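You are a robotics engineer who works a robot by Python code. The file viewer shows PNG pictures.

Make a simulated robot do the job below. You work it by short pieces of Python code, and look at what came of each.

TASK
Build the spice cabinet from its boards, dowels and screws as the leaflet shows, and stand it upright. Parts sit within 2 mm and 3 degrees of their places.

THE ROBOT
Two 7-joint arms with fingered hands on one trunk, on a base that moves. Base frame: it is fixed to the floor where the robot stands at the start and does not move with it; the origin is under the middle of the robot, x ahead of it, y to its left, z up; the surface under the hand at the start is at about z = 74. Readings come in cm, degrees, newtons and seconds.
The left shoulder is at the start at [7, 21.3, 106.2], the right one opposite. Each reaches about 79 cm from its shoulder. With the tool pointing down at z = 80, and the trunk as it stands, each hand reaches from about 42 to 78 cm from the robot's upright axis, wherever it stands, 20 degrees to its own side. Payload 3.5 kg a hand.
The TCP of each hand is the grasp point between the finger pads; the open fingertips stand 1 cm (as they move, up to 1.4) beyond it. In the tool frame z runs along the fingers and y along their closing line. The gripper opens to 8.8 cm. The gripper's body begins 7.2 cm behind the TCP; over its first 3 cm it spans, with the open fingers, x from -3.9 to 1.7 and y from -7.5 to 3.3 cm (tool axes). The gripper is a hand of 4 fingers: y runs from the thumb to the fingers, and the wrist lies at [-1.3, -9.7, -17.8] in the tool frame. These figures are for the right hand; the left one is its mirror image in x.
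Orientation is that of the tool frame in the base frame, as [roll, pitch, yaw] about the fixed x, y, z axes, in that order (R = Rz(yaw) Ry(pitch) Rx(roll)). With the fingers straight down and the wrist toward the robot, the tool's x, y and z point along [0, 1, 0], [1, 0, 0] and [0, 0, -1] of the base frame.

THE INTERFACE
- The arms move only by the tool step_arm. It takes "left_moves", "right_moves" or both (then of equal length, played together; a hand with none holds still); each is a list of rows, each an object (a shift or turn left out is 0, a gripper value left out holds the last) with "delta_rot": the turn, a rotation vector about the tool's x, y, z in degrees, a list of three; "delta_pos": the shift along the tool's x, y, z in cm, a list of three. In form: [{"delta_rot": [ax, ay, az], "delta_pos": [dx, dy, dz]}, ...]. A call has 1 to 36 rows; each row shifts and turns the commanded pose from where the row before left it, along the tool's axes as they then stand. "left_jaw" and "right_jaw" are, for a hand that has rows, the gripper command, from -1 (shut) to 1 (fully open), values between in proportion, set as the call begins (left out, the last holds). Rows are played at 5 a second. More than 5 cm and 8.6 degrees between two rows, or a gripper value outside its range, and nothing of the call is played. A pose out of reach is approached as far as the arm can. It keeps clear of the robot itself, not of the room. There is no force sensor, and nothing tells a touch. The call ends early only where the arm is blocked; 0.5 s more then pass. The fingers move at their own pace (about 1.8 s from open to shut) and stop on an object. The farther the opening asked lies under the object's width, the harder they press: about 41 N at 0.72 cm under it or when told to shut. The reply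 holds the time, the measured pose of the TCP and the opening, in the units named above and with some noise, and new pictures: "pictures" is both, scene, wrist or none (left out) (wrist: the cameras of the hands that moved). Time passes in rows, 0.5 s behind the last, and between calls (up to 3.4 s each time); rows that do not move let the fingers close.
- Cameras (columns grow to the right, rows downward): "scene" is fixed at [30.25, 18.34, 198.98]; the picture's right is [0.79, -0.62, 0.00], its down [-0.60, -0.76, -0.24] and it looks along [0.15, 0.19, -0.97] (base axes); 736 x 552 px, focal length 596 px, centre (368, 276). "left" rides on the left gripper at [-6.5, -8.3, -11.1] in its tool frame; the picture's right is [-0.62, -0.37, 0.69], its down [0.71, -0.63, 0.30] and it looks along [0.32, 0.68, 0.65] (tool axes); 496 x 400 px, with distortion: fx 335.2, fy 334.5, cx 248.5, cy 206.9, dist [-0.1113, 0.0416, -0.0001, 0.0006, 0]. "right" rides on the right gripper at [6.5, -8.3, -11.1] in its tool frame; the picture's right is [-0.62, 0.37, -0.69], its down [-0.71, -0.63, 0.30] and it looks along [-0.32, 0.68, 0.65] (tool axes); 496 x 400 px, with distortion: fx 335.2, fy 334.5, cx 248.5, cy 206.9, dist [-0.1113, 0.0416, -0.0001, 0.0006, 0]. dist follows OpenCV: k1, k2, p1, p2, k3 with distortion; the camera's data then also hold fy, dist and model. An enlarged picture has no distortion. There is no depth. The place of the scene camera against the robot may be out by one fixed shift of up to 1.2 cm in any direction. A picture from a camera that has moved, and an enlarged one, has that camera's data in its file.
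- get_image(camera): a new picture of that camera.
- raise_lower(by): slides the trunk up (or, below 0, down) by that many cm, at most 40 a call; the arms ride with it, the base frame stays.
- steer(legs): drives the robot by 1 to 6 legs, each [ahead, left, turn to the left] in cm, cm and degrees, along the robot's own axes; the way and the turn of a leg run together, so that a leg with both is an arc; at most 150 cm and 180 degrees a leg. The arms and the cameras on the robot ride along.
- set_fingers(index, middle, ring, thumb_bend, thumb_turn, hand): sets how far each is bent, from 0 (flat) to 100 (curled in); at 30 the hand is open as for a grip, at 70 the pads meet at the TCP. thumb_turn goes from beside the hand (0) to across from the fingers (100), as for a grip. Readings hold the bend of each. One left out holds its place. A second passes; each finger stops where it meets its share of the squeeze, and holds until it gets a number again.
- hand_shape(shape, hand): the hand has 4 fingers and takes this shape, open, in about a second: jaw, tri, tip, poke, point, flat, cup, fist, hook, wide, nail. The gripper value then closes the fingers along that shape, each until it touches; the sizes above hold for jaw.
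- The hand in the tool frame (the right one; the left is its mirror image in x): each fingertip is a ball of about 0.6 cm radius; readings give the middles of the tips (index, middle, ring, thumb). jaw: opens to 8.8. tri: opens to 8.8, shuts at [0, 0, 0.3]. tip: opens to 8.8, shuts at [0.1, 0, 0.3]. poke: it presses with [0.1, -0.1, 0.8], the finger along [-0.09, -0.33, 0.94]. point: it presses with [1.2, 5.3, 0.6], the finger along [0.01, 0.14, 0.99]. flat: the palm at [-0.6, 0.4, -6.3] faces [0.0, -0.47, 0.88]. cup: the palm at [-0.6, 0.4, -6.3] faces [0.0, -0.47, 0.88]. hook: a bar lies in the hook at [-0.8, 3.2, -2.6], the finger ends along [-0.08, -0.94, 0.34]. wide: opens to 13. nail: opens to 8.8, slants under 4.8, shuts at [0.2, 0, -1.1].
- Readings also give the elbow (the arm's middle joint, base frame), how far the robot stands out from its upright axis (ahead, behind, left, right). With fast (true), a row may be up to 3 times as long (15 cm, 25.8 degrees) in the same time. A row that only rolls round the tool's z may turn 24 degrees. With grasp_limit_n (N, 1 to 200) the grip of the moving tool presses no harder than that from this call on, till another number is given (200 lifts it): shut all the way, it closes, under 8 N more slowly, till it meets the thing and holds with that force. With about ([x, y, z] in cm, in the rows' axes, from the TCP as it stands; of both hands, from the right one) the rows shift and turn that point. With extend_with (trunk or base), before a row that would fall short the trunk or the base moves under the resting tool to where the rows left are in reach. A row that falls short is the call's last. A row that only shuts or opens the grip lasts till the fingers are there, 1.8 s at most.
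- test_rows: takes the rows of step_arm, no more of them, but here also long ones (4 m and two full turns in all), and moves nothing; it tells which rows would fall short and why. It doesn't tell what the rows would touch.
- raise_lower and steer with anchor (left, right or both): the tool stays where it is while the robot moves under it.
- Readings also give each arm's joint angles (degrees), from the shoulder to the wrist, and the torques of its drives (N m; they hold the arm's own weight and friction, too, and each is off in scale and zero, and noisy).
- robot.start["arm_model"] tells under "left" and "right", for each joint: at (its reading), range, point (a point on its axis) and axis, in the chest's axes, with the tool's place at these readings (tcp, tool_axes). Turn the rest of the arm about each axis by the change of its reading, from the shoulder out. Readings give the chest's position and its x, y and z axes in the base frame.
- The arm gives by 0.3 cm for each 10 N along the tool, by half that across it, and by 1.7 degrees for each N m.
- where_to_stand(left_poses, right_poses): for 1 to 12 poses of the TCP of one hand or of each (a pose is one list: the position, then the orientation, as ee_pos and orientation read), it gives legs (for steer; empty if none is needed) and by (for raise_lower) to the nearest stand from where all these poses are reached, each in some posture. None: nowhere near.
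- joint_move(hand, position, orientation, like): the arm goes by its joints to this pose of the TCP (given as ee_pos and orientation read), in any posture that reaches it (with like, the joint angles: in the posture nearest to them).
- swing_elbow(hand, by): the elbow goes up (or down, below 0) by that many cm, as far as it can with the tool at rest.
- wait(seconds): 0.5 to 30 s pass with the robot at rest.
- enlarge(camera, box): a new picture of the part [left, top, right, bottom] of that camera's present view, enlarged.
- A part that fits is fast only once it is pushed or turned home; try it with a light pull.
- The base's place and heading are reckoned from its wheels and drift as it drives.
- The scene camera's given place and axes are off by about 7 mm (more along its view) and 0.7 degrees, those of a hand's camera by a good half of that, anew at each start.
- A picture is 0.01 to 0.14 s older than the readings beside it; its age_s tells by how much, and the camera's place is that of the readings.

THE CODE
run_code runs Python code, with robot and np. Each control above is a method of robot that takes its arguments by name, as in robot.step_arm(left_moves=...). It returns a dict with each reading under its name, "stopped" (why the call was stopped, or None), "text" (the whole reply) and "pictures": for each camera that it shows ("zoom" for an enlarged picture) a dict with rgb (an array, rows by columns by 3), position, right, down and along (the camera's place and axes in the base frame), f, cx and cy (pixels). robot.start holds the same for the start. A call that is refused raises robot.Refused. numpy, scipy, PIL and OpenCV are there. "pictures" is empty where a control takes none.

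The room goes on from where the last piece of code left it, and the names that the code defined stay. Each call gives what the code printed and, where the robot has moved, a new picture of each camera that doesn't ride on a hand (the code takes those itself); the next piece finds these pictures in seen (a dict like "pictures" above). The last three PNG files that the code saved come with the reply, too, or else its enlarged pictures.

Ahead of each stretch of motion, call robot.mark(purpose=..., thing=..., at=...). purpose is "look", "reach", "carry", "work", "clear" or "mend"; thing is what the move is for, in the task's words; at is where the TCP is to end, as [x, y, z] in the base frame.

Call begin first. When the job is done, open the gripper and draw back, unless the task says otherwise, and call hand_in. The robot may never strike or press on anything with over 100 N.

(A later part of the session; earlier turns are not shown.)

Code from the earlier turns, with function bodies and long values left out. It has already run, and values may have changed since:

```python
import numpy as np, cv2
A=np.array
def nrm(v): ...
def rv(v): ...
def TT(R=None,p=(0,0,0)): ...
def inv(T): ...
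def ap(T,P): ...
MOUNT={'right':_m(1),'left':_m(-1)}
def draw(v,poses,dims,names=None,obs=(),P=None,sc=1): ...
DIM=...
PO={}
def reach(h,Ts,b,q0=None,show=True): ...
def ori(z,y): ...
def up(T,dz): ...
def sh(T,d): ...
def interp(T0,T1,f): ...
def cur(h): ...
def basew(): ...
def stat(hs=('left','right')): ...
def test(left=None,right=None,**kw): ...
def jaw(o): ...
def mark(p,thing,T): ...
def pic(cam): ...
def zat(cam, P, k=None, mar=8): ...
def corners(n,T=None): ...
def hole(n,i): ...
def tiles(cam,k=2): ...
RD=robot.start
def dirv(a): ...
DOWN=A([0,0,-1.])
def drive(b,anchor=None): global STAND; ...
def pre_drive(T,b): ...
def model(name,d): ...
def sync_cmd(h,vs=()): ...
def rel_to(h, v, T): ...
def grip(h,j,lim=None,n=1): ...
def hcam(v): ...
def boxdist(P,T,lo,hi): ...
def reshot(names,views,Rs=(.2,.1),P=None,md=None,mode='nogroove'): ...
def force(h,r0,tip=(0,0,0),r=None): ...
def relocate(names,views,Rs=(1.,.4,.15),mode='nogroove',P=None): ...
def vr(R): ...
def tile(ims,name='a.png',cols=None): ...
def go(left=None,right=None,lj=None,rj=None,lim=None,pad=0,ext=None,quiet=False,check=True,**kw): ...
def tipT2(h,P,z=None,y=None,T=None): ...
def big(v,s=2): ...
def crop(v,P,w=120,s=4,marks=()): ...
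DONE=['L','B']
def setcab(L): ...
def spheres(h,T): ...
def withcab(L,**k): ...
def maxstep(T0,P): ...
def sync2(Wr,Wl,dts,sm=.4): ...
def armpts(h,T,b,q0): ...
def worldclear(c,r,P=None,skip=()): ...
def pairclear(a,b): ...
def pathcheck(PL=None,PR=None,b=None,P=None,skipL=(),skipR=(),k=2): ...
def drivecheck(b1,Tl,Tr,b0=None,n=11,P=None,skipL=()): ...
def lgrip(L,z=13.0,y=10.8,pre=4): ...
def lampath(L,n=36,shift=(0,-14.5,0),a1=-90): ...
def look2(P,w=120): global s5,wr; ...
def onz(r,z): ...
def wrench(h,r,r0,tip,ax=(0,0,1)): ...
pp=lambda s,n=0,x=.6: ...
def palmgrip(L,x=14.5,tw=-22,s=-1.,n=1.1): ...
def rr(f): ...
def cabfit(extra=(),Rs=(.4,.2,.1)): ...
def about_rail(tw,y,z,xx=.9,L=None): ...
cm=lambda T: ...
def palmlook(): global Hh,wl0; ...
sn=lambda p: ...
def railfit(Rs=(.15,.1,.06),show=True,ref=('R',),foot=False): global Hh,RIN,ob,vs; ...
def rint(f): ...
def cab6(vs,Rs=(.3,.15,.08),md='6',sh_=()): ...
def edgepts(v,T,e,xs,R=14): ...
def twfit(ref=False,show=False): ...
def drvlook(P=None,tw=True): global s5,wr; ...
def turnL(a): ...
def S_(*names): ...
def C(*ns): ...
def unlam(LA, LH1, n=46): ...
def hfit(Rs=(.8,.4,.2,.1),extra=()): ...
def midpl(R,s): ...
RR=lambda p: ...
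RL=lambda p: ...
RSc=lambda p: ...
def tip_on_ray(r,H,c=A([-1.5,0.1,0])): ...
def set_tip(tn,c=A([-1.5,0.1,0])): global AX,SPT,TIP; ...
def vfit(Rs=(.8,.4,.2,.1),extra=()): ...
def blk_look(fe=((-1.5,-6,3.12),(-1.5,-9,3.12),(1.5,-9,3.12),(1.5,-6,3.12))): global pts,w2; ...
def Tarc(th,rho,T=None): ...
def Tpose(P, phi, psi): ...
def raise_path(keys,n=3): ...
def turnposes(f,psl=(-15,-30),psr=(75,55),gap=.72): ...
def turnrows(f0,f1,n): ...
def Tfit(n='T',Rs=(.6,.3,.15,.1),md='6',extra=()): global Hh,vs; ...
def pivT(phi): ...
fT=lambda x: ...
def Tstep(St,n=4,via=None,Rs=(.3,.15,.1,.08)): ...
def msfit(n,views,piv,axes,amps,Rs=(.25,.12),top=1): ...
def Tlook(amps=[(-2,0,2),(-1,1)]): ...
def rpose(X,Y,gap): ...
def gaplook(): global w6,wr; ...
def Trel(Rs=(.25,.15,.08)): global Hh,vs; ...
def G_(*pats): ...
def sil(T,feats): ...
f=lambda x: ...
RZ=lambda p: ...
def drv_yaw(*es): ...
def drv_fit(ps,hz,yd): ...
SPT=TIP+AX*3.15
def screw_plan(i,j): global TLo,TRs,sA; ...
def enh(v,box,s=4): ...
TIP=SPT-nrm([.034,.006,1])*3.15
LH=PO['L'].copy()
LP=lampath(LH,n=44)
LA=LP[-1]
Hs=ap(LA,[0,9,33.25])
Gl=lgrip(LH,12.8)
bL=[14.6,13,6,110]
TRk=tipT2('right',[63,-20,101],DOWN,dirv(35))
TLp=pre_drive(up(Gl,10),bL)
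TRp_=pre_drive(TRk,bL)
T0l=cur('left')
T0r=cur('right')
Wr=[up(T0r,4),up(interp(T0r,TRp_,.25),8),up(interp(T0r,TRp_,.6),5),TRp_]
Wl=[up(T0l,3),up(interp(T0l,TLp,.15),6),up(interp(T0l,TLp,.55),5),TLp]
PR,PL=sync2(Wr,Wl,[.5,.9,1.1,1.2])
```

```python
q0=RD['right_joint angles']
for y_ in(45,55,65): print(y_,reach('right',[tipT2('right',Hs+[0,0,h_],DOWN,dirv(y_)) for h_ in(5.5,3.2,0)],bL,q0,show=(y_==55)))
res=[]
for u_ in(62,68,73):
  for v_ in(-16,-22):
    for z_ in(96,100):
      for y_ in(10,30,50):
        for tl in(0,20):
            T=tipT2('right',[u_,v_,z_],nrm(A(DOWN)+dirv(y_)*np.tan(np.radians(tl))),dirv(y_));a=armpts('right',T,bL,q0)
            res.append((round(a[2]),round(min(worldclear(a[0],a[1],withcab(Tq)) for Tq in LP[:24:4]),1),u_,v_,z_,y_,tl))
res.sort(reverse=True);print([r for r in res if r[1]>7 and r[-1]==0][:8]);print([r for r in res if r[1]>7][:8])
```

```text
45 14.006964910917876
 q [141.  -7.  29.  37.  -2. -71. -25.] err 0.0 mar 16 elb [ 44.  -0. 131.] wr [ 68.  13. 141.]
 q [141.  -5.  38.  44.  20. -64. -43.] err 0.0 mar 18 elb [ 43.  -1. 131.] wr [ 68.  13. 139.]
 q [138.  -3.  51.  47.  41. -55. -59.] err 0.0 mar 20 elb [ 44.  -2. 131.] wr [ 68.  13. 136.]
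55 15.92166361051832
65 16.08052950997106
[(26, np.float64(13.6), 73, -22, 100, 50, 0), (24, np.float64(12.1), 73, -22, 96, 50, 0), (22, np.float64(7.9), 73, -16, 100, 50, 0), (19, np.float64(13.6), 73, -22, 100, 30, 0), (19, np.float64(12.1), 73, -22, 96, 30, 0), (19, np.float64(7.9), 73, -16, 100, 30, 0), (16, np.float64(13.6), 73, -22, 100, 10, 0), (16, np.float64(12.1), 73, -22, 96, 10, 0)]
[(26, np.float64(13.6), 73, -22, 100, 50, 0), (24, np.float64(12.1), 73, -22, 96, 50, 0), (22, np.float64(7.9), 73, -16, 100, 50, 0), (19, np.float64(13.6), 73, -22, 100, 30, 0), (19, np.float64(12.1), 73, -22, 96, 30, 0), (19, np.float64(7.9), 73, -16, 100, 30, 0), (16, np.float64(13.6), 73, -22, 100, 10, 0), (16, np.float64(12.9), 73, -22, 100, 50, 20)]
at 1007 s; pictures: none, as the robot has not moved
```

```python
TRk=tipT2('right',[73,-19,101],DOWN,dirv(52));TRp_=pre_drive(TRk,bL)
Wr=[up(T0r,4),up(interp(T0r,TRp_,.25),7),up(interp(T0r,TRp_,.6),4),TRp_]
PR,PL=sync2(Wr,Wl,[.5,.9,1.1,1.2]);pathcheck(PL,PR,k=3);assert drivecheck(bL,TLp,TRp_)>4
mark('carry','screw for the top',TRk)
go(left=PL,right=PR,lj=jaw(5.2))
mark('reach',"left side (to stand the frame on the boards' free ends)",Gl)
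drive(bL[:3]);stat()
vs=tiles('left')+tiles('right')
ob=relocate(['K','L','S','B','R','Ra'],vs)
tile([big(draw(pic('left'),PO,DIM)),big(draw(pic('right'),PO,DIM))],'a.png');print(RD['right_fingertips'])
```

```text
margin L [46, 51, 55, 53, 43, 37, 38, 27]
margin R [15, 16, 28, 26, 24, 22, 22, 25]
world L [6, 9, 12, 15, 19, 20, 12, 6]
world R [3, 7, 11, 15, 19, 14, 12, 11]
pair [15, 16, 19, 19, 18, 18, 21, 21]
[[ 6  6  6  6  6  7  8  7  6  6  7]
 [11 11 10 10 10 10 10 11 14 17 21]
 [-2  0  2  4  5  7  9 10 12 13 15]]
left t 1013 p [35.66 34.89 94.45] dp [-0.45 -0.21 -0.33] dr [ 0.16  0.47 -0.36] open 5.11 q [139, -8, 45, 103, -12, -24, -59] elb [ 14.  57. 130.]
right t 1013 p [ 63.48  25.4  118.41] dp [-0.4   0.11  0.05] dr [-0.19 -0.11 -0.21] open 2.57 q [153, 32, 19, 54, 40, -74, -93] elb [ 35.  10. 131.]
base [ 14.7  13.5   6.1 109.8]
left t 1015 p [50.81  1.9  94.49] dp [-0.77 -0.24 -0.29] dr [ 0.24  0.38 -0.36] open 5.11 q [139, -8, 45, 103, -12, -24, -59] elb [ 40.  31. 130.]
right t 1015 p [ 72.31 -18.03 118.39] dp [-0.62  0.12  0.03] dr [-0.16 -0.45  0.2 ] open 2.57 q [153, 33, 19, 54, 40, -74, -93] elb [ 39. -21. 131.]
edges 349 med 0.016 p90 0.063 | pts 11 med 0.007 max 0.037
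stand 19 shift at work [ 0.03 -0.48 -0.  ] yaw -0.24 [0.05 0.05 0.07]
[[0.7, 2.34, 0.3], [-0.92, 2.17, 0.31], [-2.21, 2.21, -0.01], [0.26, -2.54, 0.28]]
at 1015 s; pictures: scene, a.png
```

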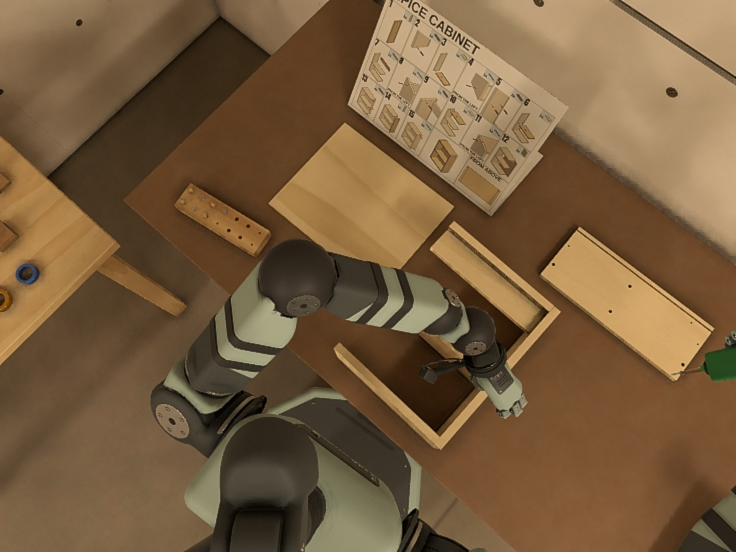

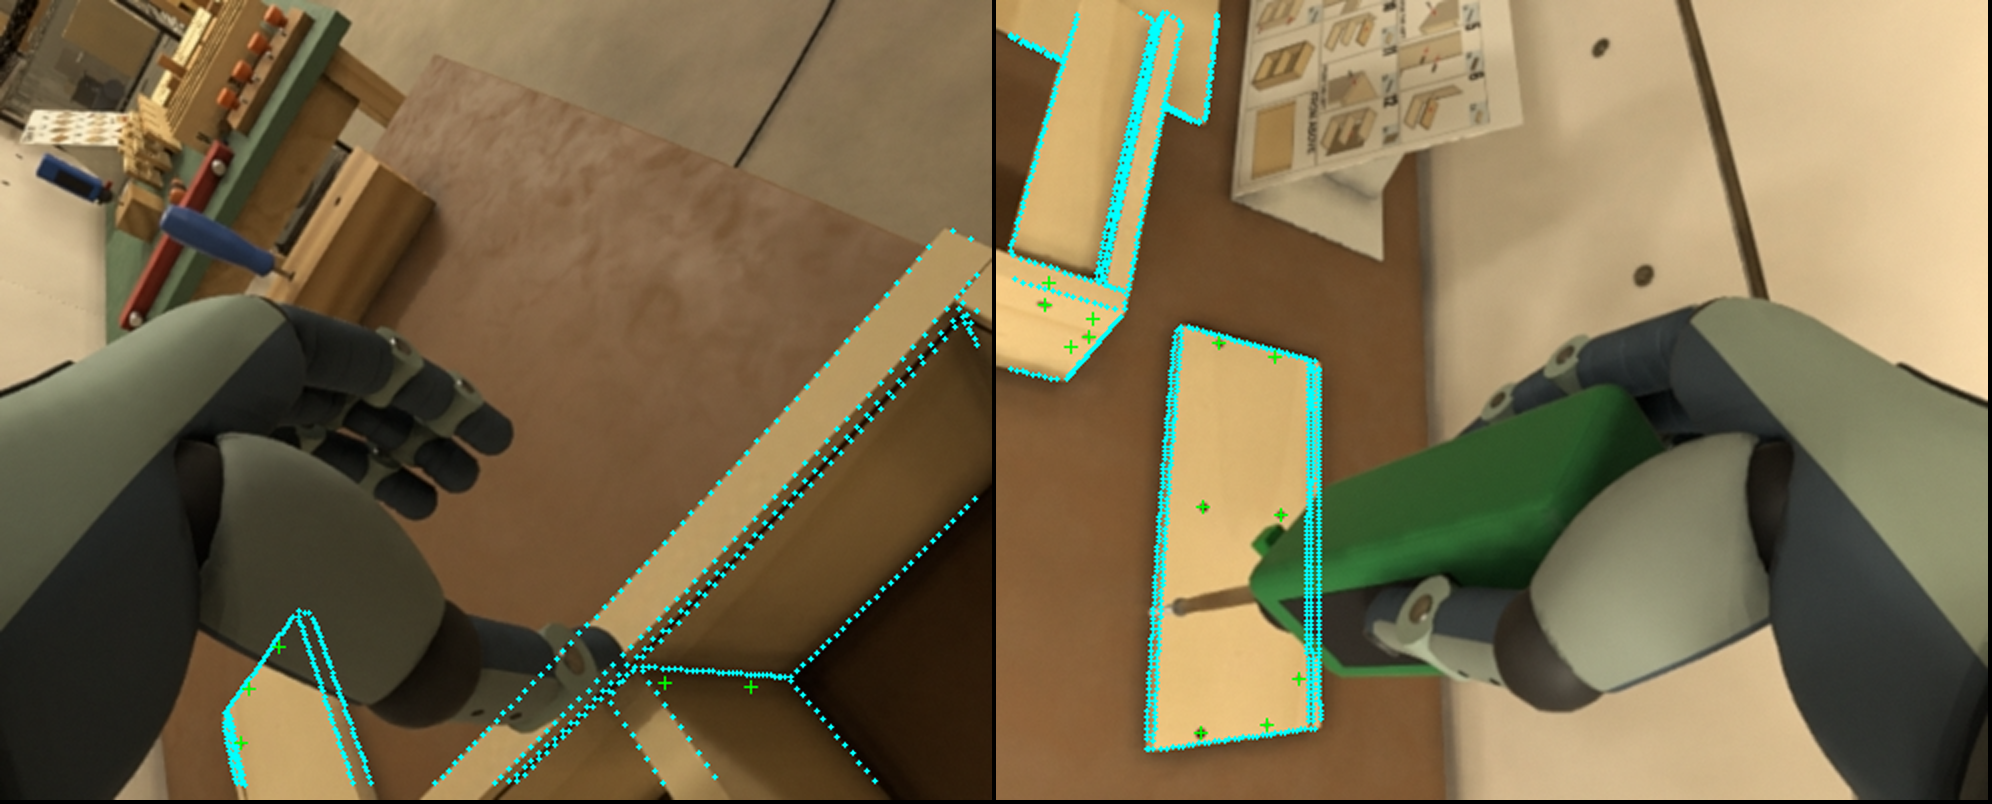

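```python
ZG=18.8;Gl=lgrip(LH,ZG);b=basew()
PLt=A([lgrip(T,ZG) for T in LP]);print(reach('left',[up(Gl,9),Gl]+list(PLt[5::5])+[PLt[-1]],b,RD['left_joint angles']))
c_,r_=spheres('left',Gl);print({n:round(float((boxdist(c_,PO[n],model(n,DIM)['lo'],model(n,DIM)['hi'])-r_).min()),1) for n in DONE})
pathcheck(PLt,P={'R':PO['R'],'K':PO['K']},k=4)
a_=armpts('left',PLt[-1],b,[60,40,60,60,-50,-30,0]);print([round(pairclear(a_,armpts('right',tipT2('right',Hs+[0,0,h_],DOWN,dirv(58)),b,RD['right_joint angles'])),1) for h_ in(6,0)])
w=zat('right',ap(LH,[1.5,12,33.5]),k=6);s5=zat('scene',ap(LH,[1.5,14,33.5]),k=6);tile([big(w),crop(s5,ap(LH,[1.5,14,33.5]),w=120,s=4)],'a.png')
```

```text
q [112.  -0.  74.  84.  35. -30. -89.] err 0.0 mar 23 elb [ 47.  35. 120.] wr [ 60.  11. 112.]
 q [ 98.  -1.  74.  82.  38. -20. -99.] err 0.0 mar 22 elb [ 49.  35. 113.] wr [ 60.  11. 103.]
 q [ 99.  -0.  74.  83.  37. -20. -98.] err 0.0 mar 23 elb [ 49.  35. 114.] wr [ 60.  11. 103.]
 q [ 97.  -3.  77.  79.  36. -20. -98.] err 0.0 mar 20 elb [ 49.  34. 113.] wr [ 60.   9. 104.]
 q [ 96.  -9.  80.  72.  33. -21. -98.] err 0.0 mar 14 elb [ 49.  31. 113.] wr [ 60.   5. 105.]
 q [ 99.   6.  77.  86.  11. -22. -92.] err 0.0 mar 29 elb [ 49.  38. 114.] wr [ 60.  12. 107.]
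 q [ 97.  24.  70.  98. -14. -28. -91.] err 0.0 mar 46 elb [ 47.  48. 112.] wr [ 61.  23. 105.]
 q [ 88.  36.  68.  97. -37. -40. -89.] err 0.0 mar 47 elb [ 43.  53. 108.] wr [ 61.  32. 100.]
 q [ 68.  41.  82.  90. -48. -55. -83.] err 0.0 mar 36 elb [ 40.  55. 101.] wr [61. 38. 95.]
 q [ 54.  40.  97.  83. -53. -65. -76.] err 0.0 mar 31 elb [38. 54. 96.] wr [61. 41. 91.]
 q [ 52.  39. 100.  82. -55. -67. -74.] err 0.0 mar 29 elb [38. 53. 95.] wr [61. 41. 90.]
14.427829282719477
{'L': 0.1, 'B': 11.4, 'S': 1.1, 'Ra': 6.2, 'T': 10.4}
margin L [22, 23, 22, 17, 16, 29, 44, 45, 41, 35, 31, 29]
margin R [25, 25, 25, 25, 25, 25, 25, 25, 25, 25, 25, 25]
world L [10, 10, 11, 12, 15, 19, 21, 22, 18, 13, 11, 10]
world R [23, 23, 23, 23, 23, 23, 23, 23, 23, 23, 23, 23]
pair [22, 22, 21, 18, 15, 16, 19, 25, 32, 37, 39, 40]
[np.float64(11.7), np.float64(10.3)]
at 1015 s; pictures: a.png
```

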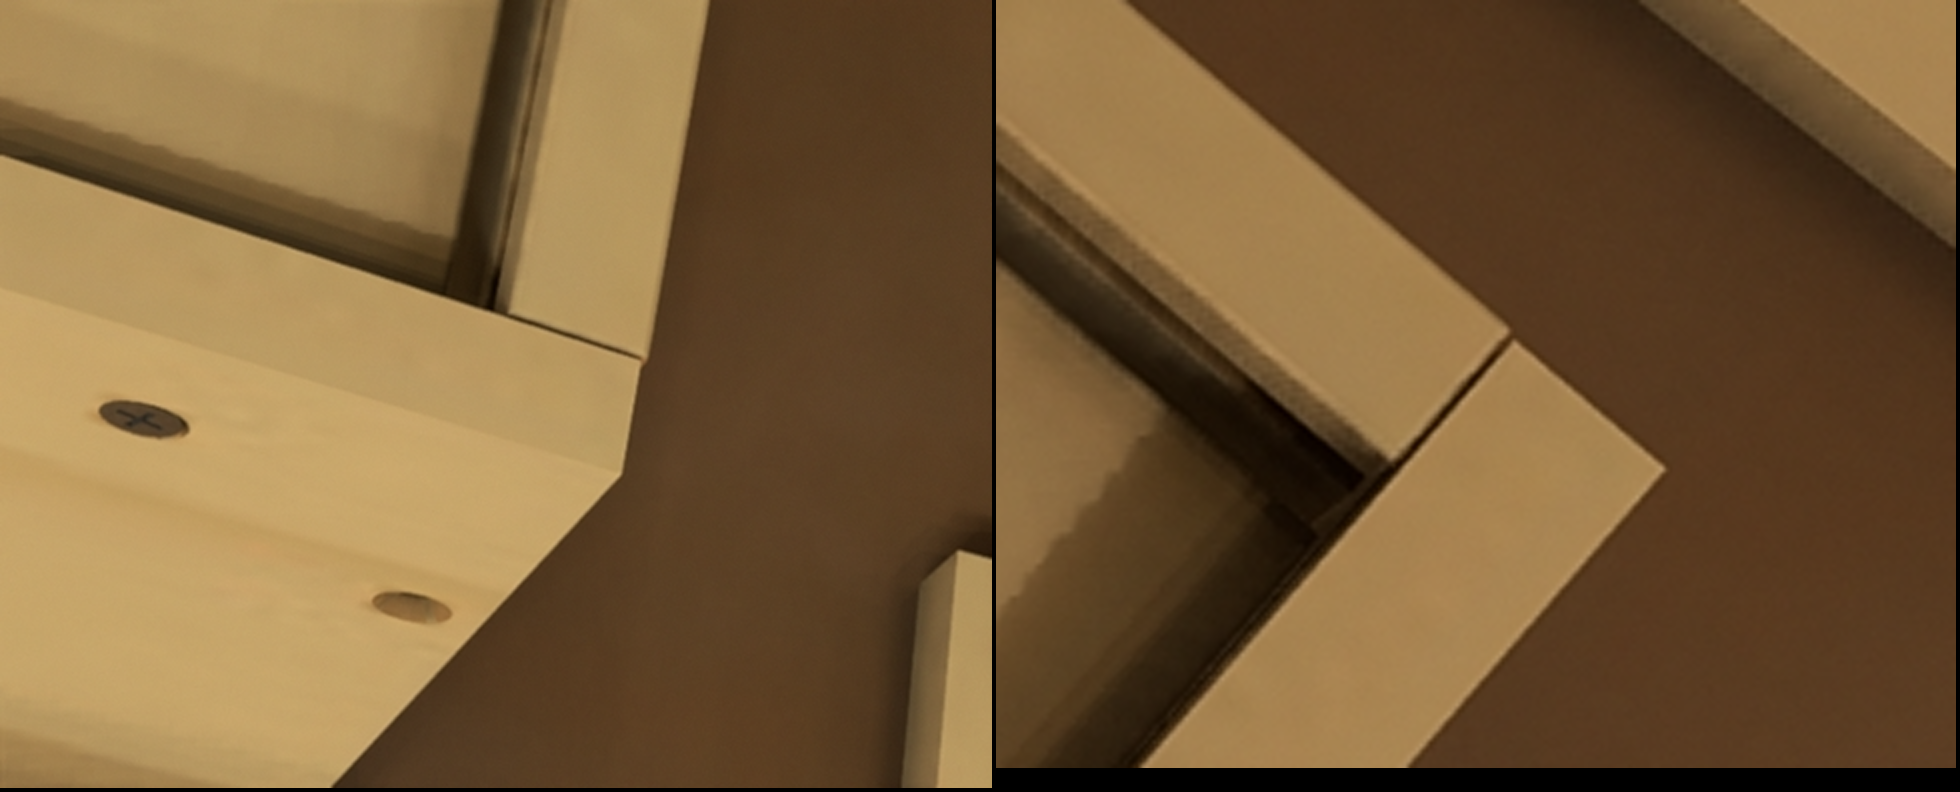

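```python
ZG=19.0;Gl=lgrip(LH,ZG);Gc=rel_to('left',vs[0],Gl)
go(left=[up(Gc,7.5),(up(Gc,4.5),10),(Gc,8)],lj=jaw(5.2))
vs=tiles('left');reshot(['L','S','B'],vs,Rs=(.4,.2,.1))
Hh=hcam(vs[0]);tp=ap(inv(LH)@Hh,RD['left_fingertips']);print('hand in cab',ap(inv(LH),Hh[:3,3]).round(2),vr(inv(Gl)[:3,:3]@Hh[:3,:3]).round(2),tp.round(2))
tile([big(draw(pic('left'),PO,DIM,DONE))],'a.png')
```

```text
left t 1018 p [57.95  1.13 84.86] dp [-0.83 -0.26 -0.39] dr [ 0.41  0.36 -0.47] open 5.11 q [120, -15, 35, 84, -14, -25, -67] elb [ 46.  28. 122.]
edges 136 med 0.005 p90 0.045 | pts 0 med 0.000 max 0.000
hand in cab [ 0.67 10.73 19.02] [-0.13  0.09  0.21] [[-2.35 10.37 18.28]
 [-2.47 10.42 19.71]
 [-2.74 10.74 21.1 ]
 [ 3.84 10.5  19.26]]
at 1018 s; pictures: scene, a.png
```

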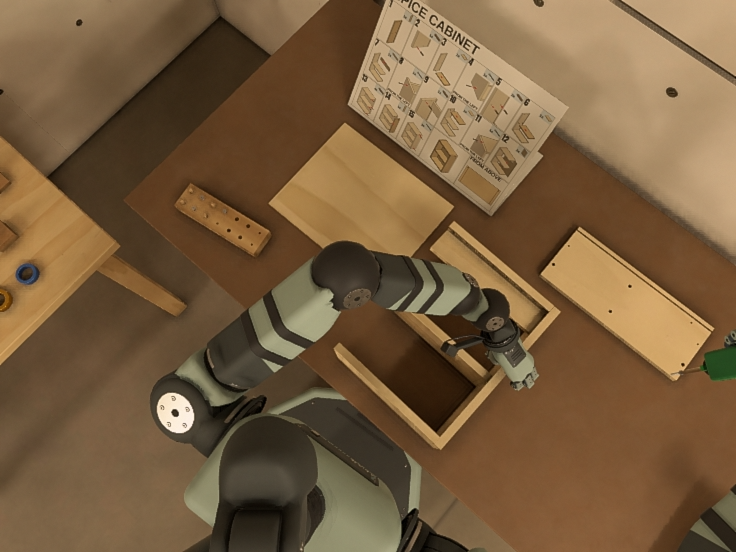

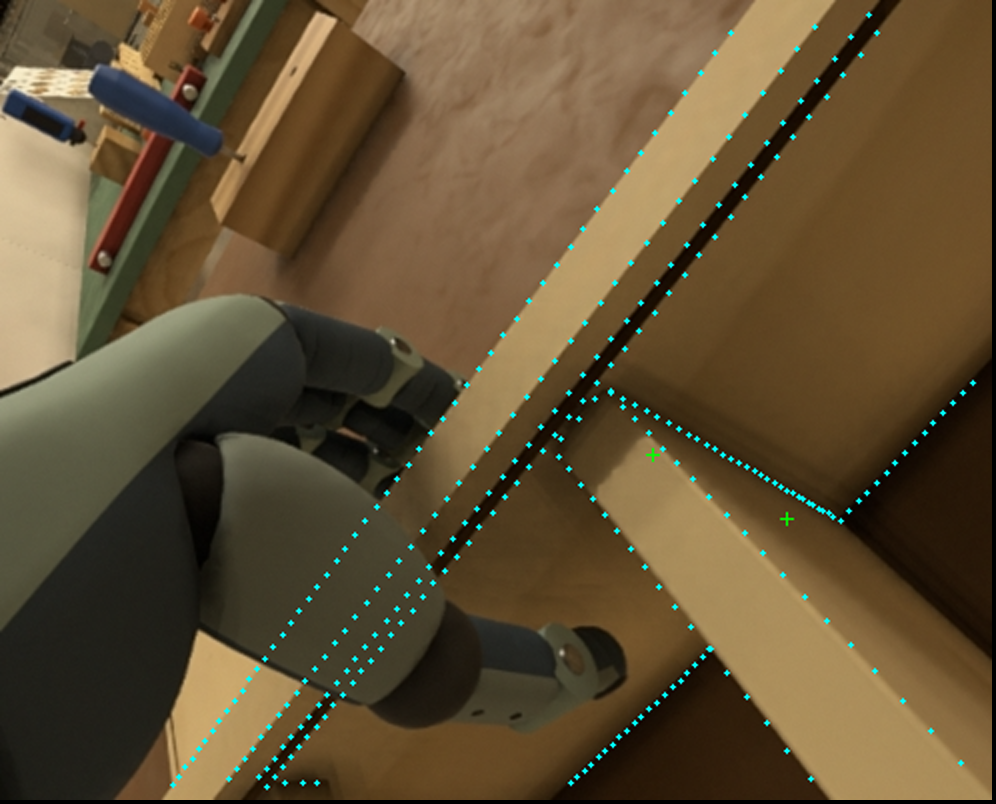

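```python
grip('left',-1,34,n=6)
s=hfit(Rs=(.2,.1));LH=PO['L'].copy()
G=cur('left');LP=lampath(LH,n=44)
PLt=A([T@inv(LH)@G for T in LP]);print(maxstep(G,PLt));test(left=PLt)
mark('work','tip the frame onto the free ends of its boards',PLt[-1]);r0=RD
go(left=PLt[:22]);print(RD['left_fingertips'],force('left',r0))
setcab(LP[21])
ws0=zat('scene',np.vstack([corners(n) for n in DONE]),mar=20)
tile([big(draw(pic('right'),PO,DIM,DONE)),draw(ws0,PO,DIM,DONE,sc=1.35)],'a.png')
```

```text
left open 0.51 [[-0.47, 0.94, 0.4], [0.56, 0.81, 0.31], [2.29, 0.81, 0.14], [-0.1, -1.17, 0.17]] [66.0, 67.0, 68.0, 65.0, 100.0]
cab moved [ 0.04  0.   -0.07 -0.   -0.05 -0.  ] origin [38.59  1.32 73.98]
(np.float64(1.908915692337091), np.float64(3.9028728493018323))
44 rows: every row is in reach
left fingertips at the last pose, as now bent (base frame): [[53.2, 32.7, 100.2], [54.3, 32.9, 100.3], [55.9, 33.3, 100.3], [53.7, 32.9, 98.1]]
left t 1026 p [58.35 -3.24 96.95] dp [-0.81 -0.11 -0.27] dr [ 0.22  0.   -0.54] open 0.42 q [115, 2, 49, 88, -26, -21, -72] elb [ 47.  37. 120.]
[[-0.55, 0.86, 0.35], [0.81, 0.63, 0.22], [2.23, 0.58, -0.07], [-0.19, -1.32, 0.3]] [  1.2 -10.1  10.6]
at 1026 s; pictures: scene, a.png
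```

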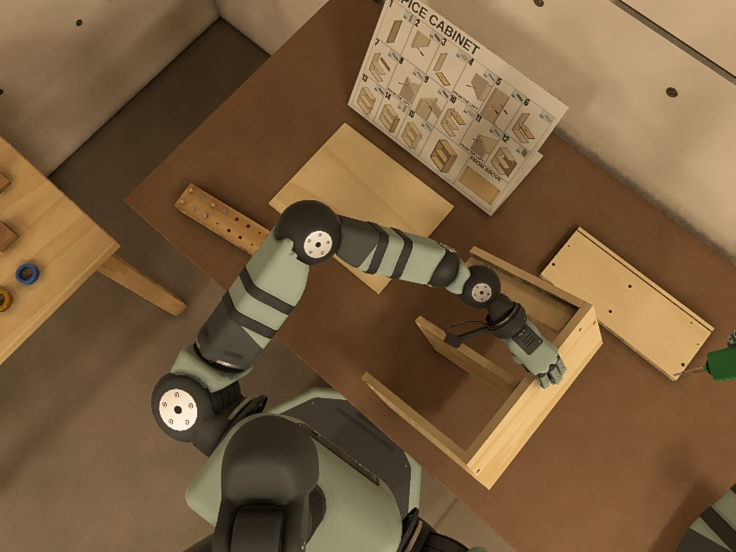

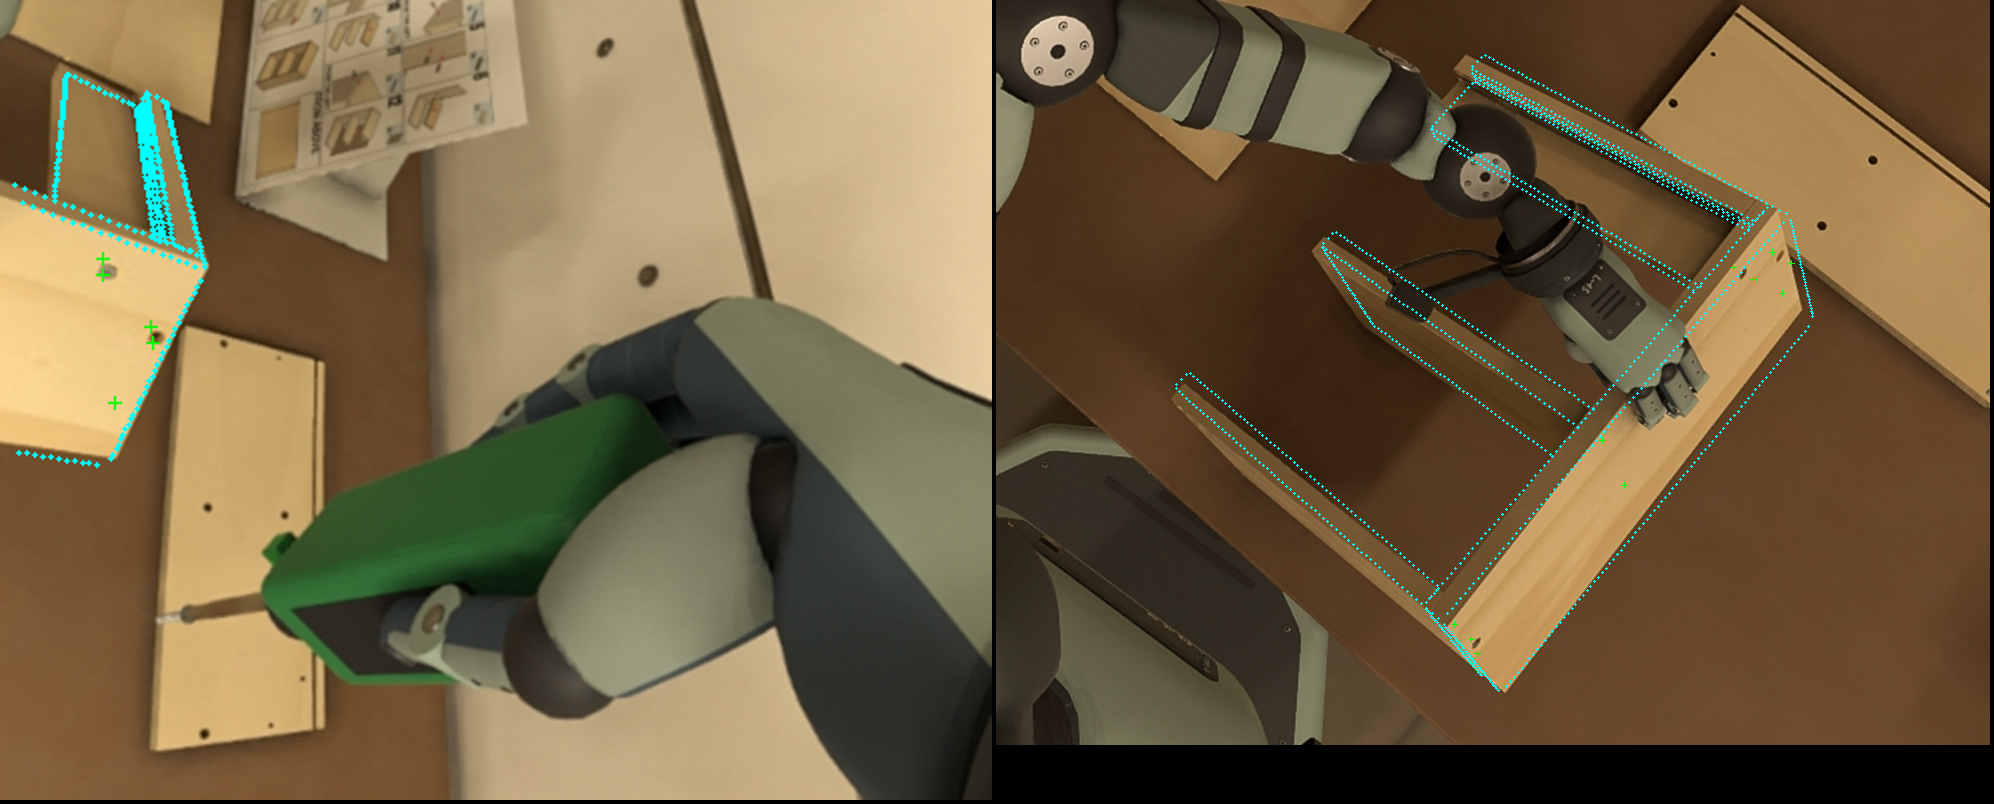

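```python
go(left=PLt[22:],pad=1);print(RD['left_fingertips'],force('left',r0))
setcab(LP[-1]);S_('cabfit')
s=hfit(Rs=(1.2,.8,.4,.2,.1));LA=PO['L'].copy();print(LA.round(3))
tile([big(draw(pic('right'),PO,DIM,DONE)),draw(s,PO,DIM,DONE,sc=1.35)],'a.png')
```

```text
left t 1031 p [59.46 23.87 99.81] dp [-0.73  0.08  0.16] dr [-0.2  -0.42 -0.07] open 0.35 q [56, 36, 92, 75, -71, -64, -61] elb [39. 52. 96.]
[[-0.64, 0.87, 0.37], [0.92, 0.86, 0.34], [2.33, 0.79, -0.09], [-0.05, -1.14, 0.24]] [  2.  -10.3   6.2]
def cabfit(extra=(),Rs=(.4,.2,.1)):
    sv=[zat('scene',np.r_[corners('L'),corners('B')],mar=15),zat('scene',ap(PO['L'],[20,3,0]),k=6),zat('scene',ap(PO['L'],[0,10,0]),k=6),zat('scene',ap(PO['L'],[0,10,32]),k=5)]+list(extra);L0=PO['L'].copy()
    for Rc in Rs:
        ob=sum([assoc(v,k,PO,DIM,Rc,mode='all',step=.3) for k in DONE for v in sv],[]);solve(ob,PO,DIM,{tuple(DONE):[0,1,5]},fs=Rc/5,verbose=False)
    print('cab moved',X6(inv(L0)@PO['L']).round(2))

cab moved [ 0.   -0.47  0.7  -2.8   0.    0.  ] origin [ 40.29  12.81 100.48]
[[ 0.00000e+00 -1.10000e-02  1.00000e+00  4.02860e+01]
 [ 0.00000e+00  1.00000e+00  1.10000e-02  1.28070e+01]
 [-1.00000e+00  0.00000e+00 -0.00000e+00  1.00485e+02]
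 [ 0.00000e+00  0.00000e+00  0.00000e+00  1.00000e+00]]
at 1031 s; pictures: scene, a.png
```

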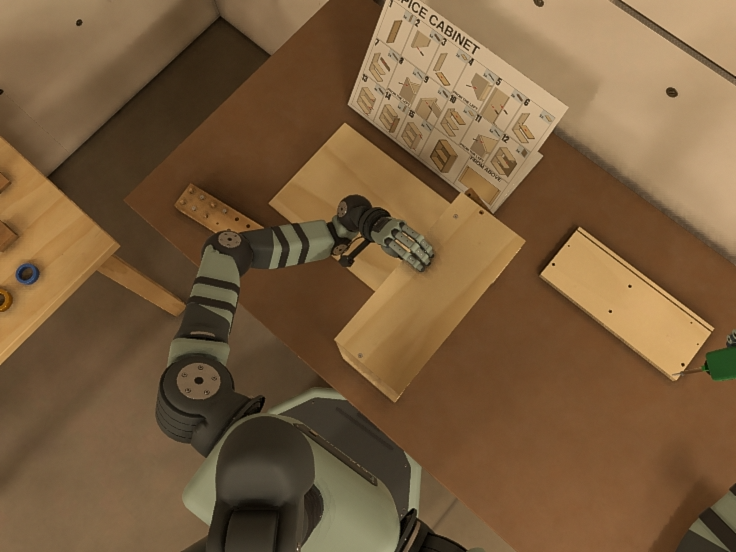

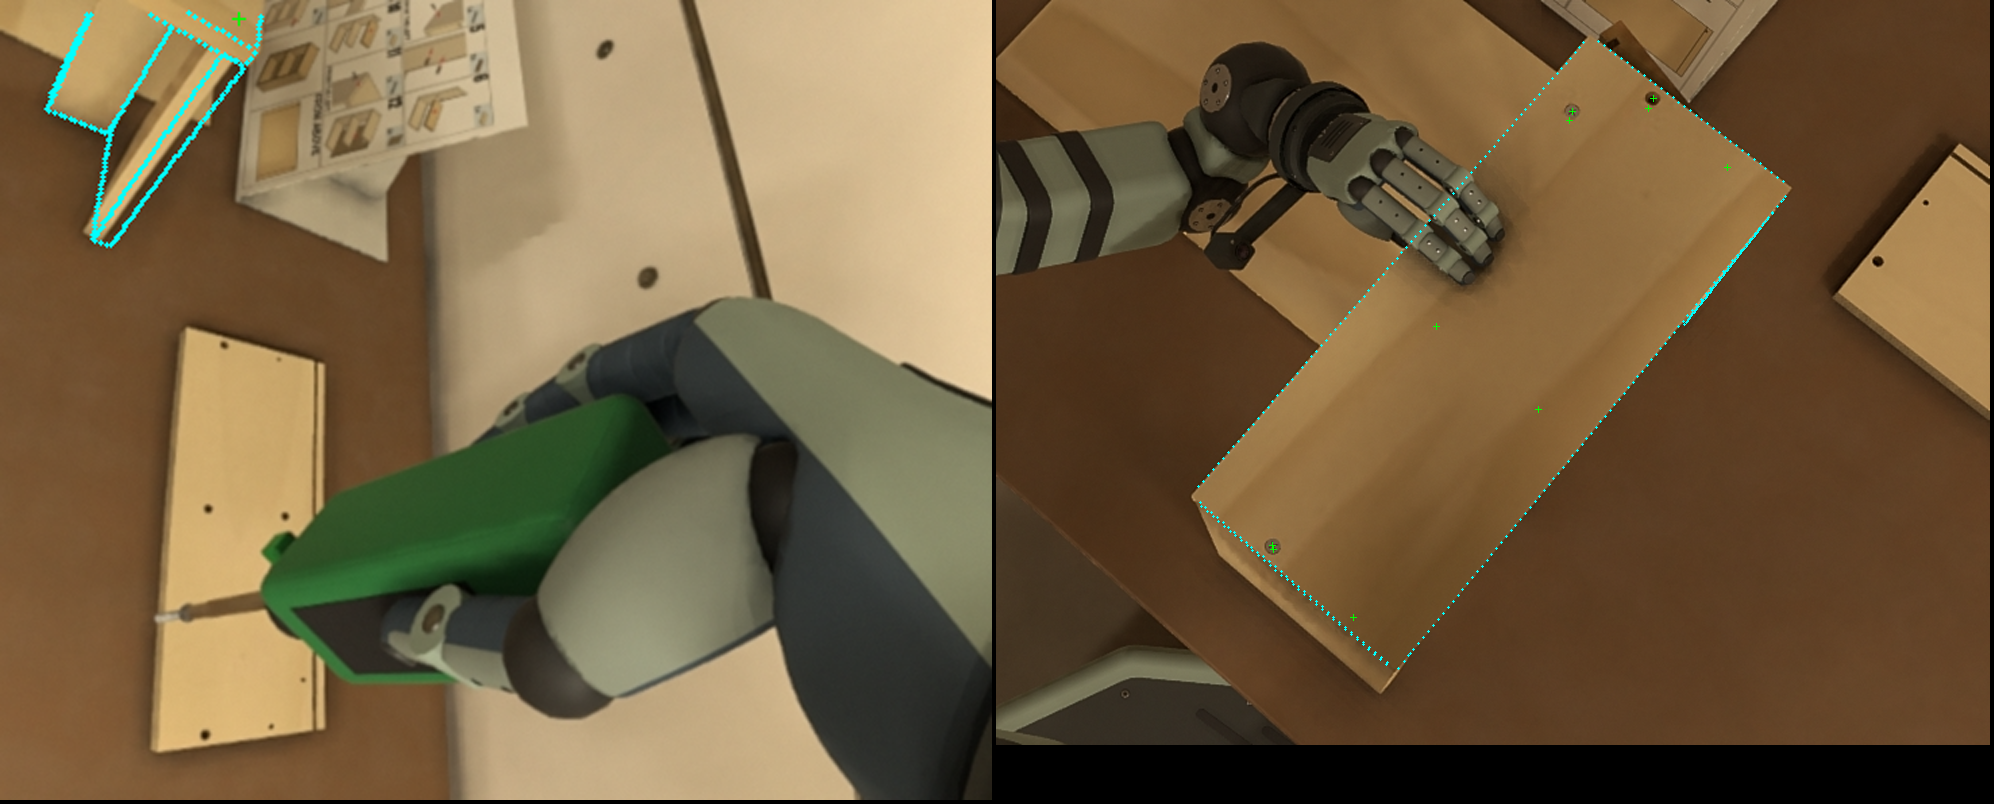

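```python
Pd=ap(LA,[1.5,3.5,33.25])
def Tang(a,L=None):
    L=PO['L'] if L is None else L
    return L@TT(None,[0,3.5,33.25])@TT(rv([a,0,0]))@TT(None,[0,-3.5,-33.25])
PO['T']=Tang(17)
s=zat('scene',ap(LA,[1.5,10,34]),k=5);wr=zat('right',[ap(LA,[2,3,34]),ap(LA,[26,3,34]),ap(LA,[26,14,37])],mar=15)
tile([draw(s,PO,DIM,['T','L'],sc=1.35),big(draw(wr,PO,DIM,['T','L']))],'a.png');tile([big(draw(pic('left'),PO,DIM,DONE))],'b.png')
```

```text
at 1031 s; pictures: a.png, b.png
```

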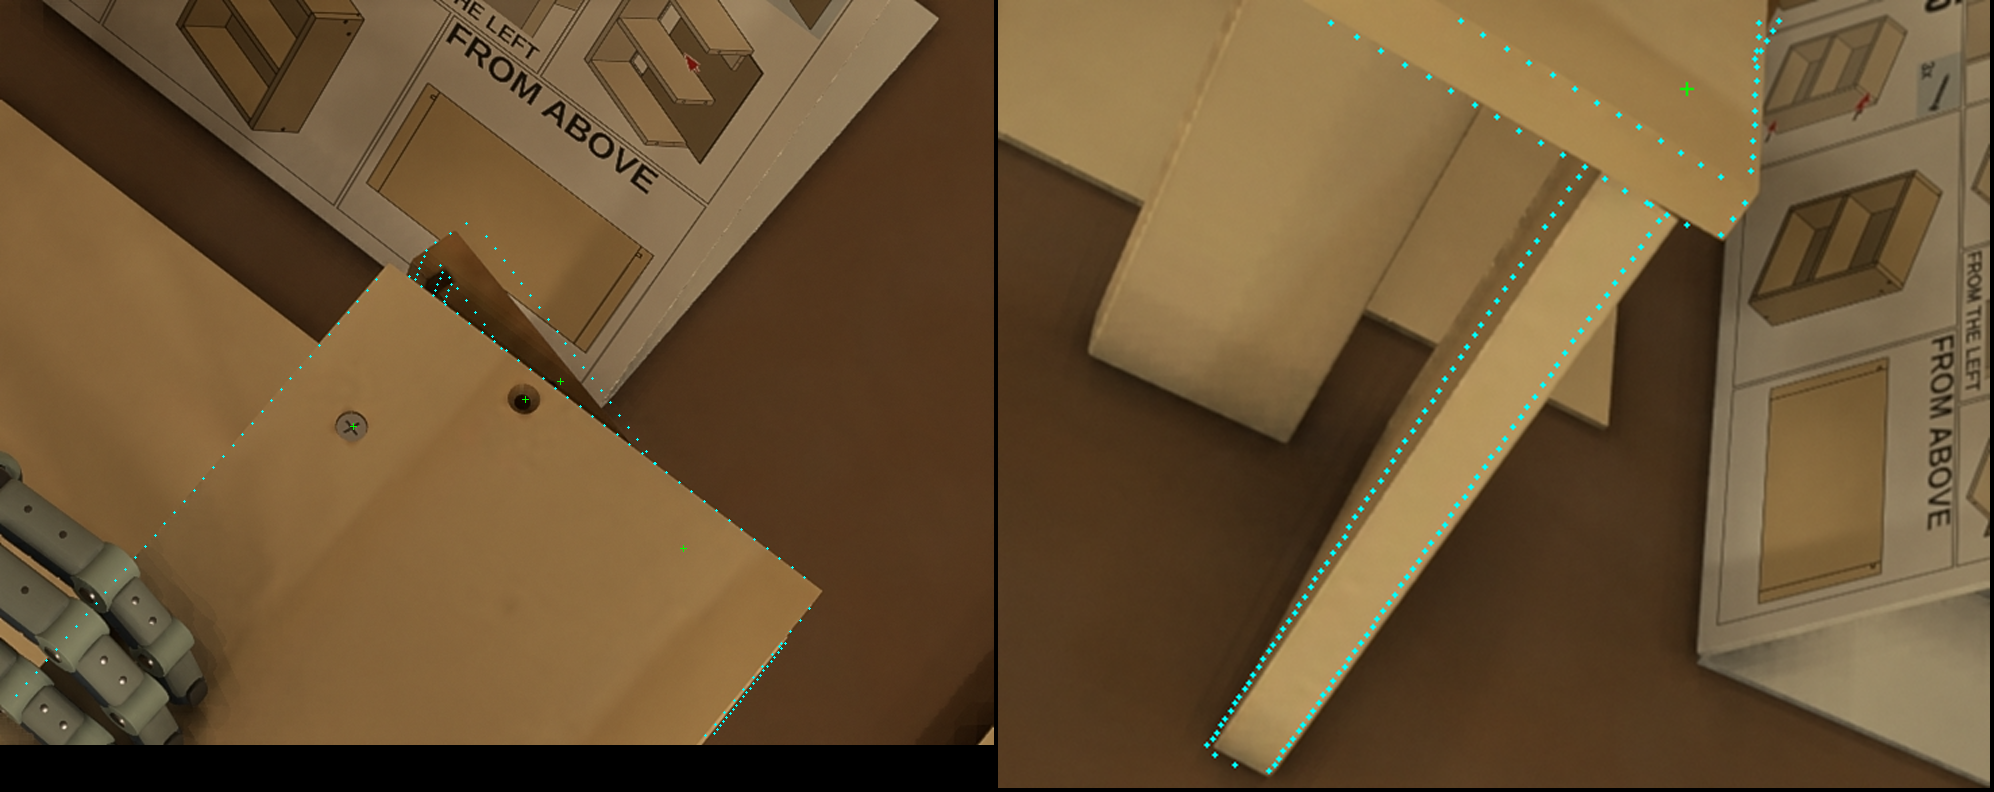

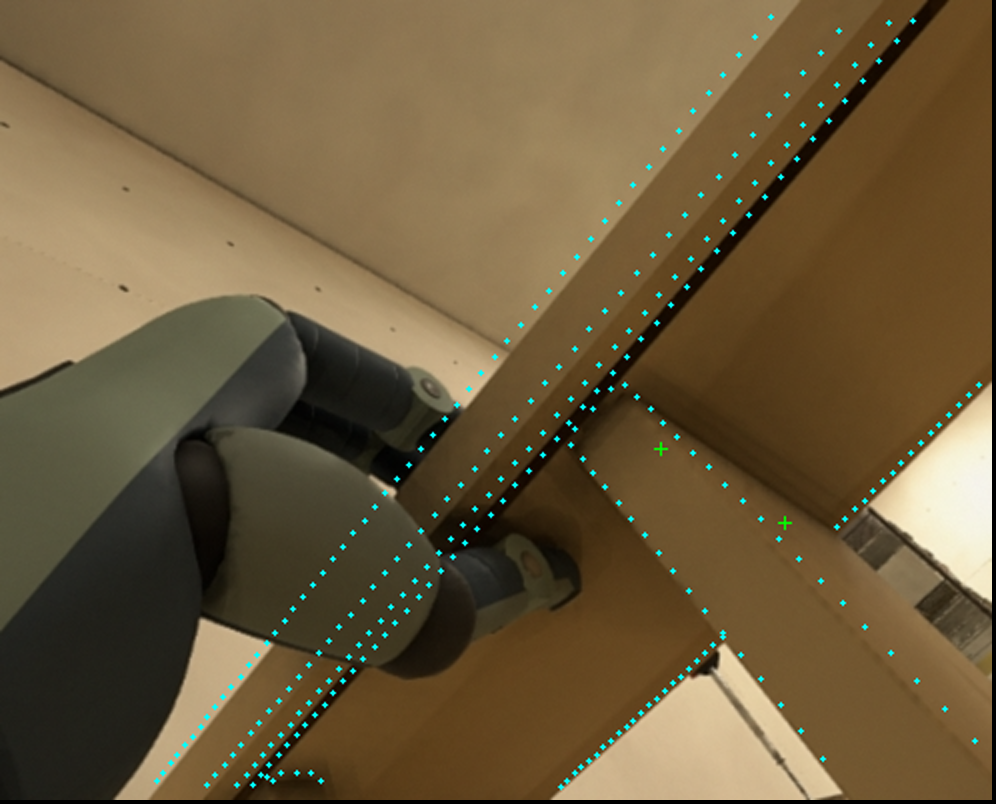

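```python
PO['T']=Tang(15);sync_cmd('left');sync_cmd('right')
Xa,Ya,Za=LA[:3,0],LA[:3,1],LA[:3,2]
tipm=A([.9,3.7,.28])   # middle fingertip at an opening of 6
def hookT(Y,Z,X=4.5,a=22):
    R=LA[:3,:3]@ori([0,-np.cos(np.radians(a)),-np.sin(np.radians(a))],[0,-np.sin(np.radians(a)),np.cos(np.radians(a))])
    return TT(R,ap(LA,[X,Y,Z])-R@tipm)
T0l=cur('left');Th0=hookT(12.4,38.4);Th1=hookT(12.6,34.6)
print(ap(inv(LA)@Th1,[[-.5,3.7,.28],[2.3,3.7,0],[0,-3.75,.22]]).round(1),ap(inv(LA)@Th1,MOUNT['left'][:3,3]).round(1))
Wl=[T0l,sh(T0l,Ya*2.5),sh(T0l,Ya*5.5+Za*1),sh(interp(T0l,Th0,.55),Ya*5.5),sh(Th0,Ya*3.5),Th0]
Hs=hole('L',7);print(Hs,ap(inv(LA),Hs))
Ts=tipT2('right',Hs+[0,0,3.15+2.2],DOWN,dirv(58));T0r=cur('right')
Wr=[T0r,up(interp(T0r,Ts,.08),1.5),up(interp(T0r,Ts,.25),4),up(interp(T0r,Ts,.65),3.5),up(interp(T0r,Ts,.95),1),Ts]
PR,PL=sync2(Wr,Wl,[.5,.4,.5,1.2,1.2,.7]);print(len(PR));pathcheck(PL,PR,k=2);test(left=PL,right=PR)
print([ap(inv(LA)@T,SPT).round(0).tolist() for T in PR[::3]]);reach('left',[Th0,Th1],basew(),RD['left_joint angles'])
```

```text
[[ 3.1 12.6 34.6]
 [ 5.9 12.9 34.7]
 [ 3.6 15.4 27.7]] [-2.9 27.6 27.7]
[ 73.43737074  22.16267271 100.48455114] [ 0.    9.   33.25]
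26
margin L [29, 29, 28, 26, 26, 28, 31, 35, 39, 45, 39, 38, 40, 40]
margin R [23, 23, 22, 22, 23, 23, 25, 26, 24, 21, 18, 16, 14, 14]
world L [0, 0, 2, 2, 3, 3, 2, 2, 2, 2, 2, 2, 1, 1]
world R [23, 24, 25, 25, 20, 15, 10, 6, 4, 3, 3, 2, 2, 2]
pair [41, 41, 41, 39, 36, 31, 26, 21, 17, 14, 12, 10, 8, 8]
26 rows: every row is in reach
left fingertips at the last pose, as now bent (base frame): [[69.4, 38.5, 96.9], [69.4, 38.6, 95.4], [69.4, 39.0, 94.0], [67.4, 39.1, 96.4]]
right fingertips at the last pose, as now bent (base frame): [[67.8, 36.5, 122.9], [68.9, 35.9, 122.9], [70.4, 35.3, 123.3], [66.4, 31.9, 123.0]]
[[3.0, -32.0, 32.0], [2.0, -31.0, 32.0], [-1.0, -26.0, 32.0], [-3.0, -18.0, 32.0], [-4.0, -10.0, 33.0], [-4.0, -3.0, 33.0], [-3.0, 3.0, 33.0], [-3.0, 7.0, 33.0], [-2.0, 9.0, 33.0]]
 q [ 75.  27.  77.  41. -35. -63.  14.] err 0.0 mar 39 elb [ 45.  49. 102.] wr [73. 47. 96.]
 q [ 81.  37.  66.  61. -39. -53.  12.] err 0.0 mar 45 elb [ 43.  53. 105.] wr [69. 47. 96.]
at 1031 s; pictures: scene
```

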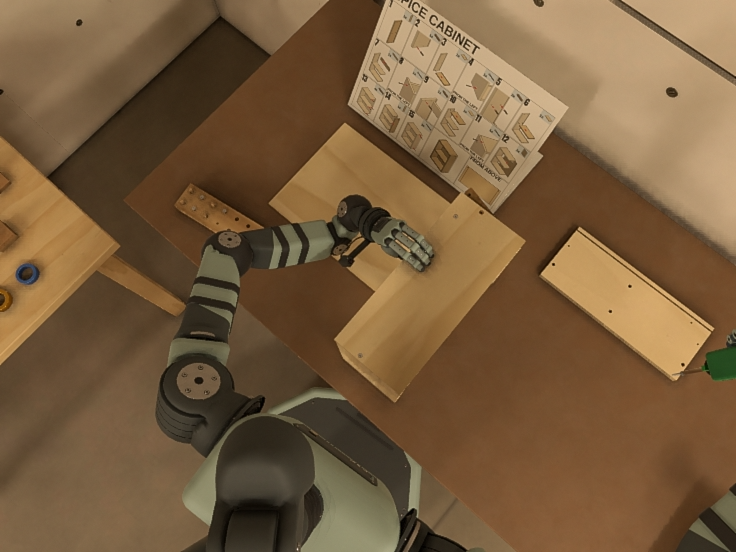

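```python
mark('mend','top board (swung out on its dowel)',Th0)
go(left=PL,right=PR,lj=jaw(6.0))
s=hfit(Rs=(.3,.1)) if False else None
vs=tiles('left');reshot(['L','Ra'],vs,Rs=(.6,.3,.1));Hh=hcam(vs[0]);print(ap(inv(LA)@Hh,RD['left_fingertips']).round(2))
wr=zat('right',[Hs,Hs+[0,0,4]],k=4)
tile([big(draw(pic('left'),PO,DIM,DONE)),big(draw(wr,PO,DIM,['L','T']))],'a.png')
```

```text
left t 1039 p [75.4  26.84 96.18] dp [ 0.2  -0.39 -0.7 ] dr [ 0.41  0.8  -0.35] open 5.85 q [75, 30, 86, 47, -11, -64, -5] elb [ 44.  50. 102.]
right t 1039 p [ 73.32  22.75 123.41] dp [0.12 0.39 0.22] dr [-0.08 -0.02  0.15] open 2.65 q [134, -13, 34, 20, 17, -80, -43] elb [ 45.   3. 128.]
edges 76 med 0.006 p90 0.013 | pts 0 med 0.000 max 0.000
[[ 3.77 12.17 38.29]
 [ 5.13 12.15 38.23]
 [ 6.49 12.41 38.5 ]
 [ 4.16 14.91 31.72]]
at 1039 s; pictures: scene, a.png
```

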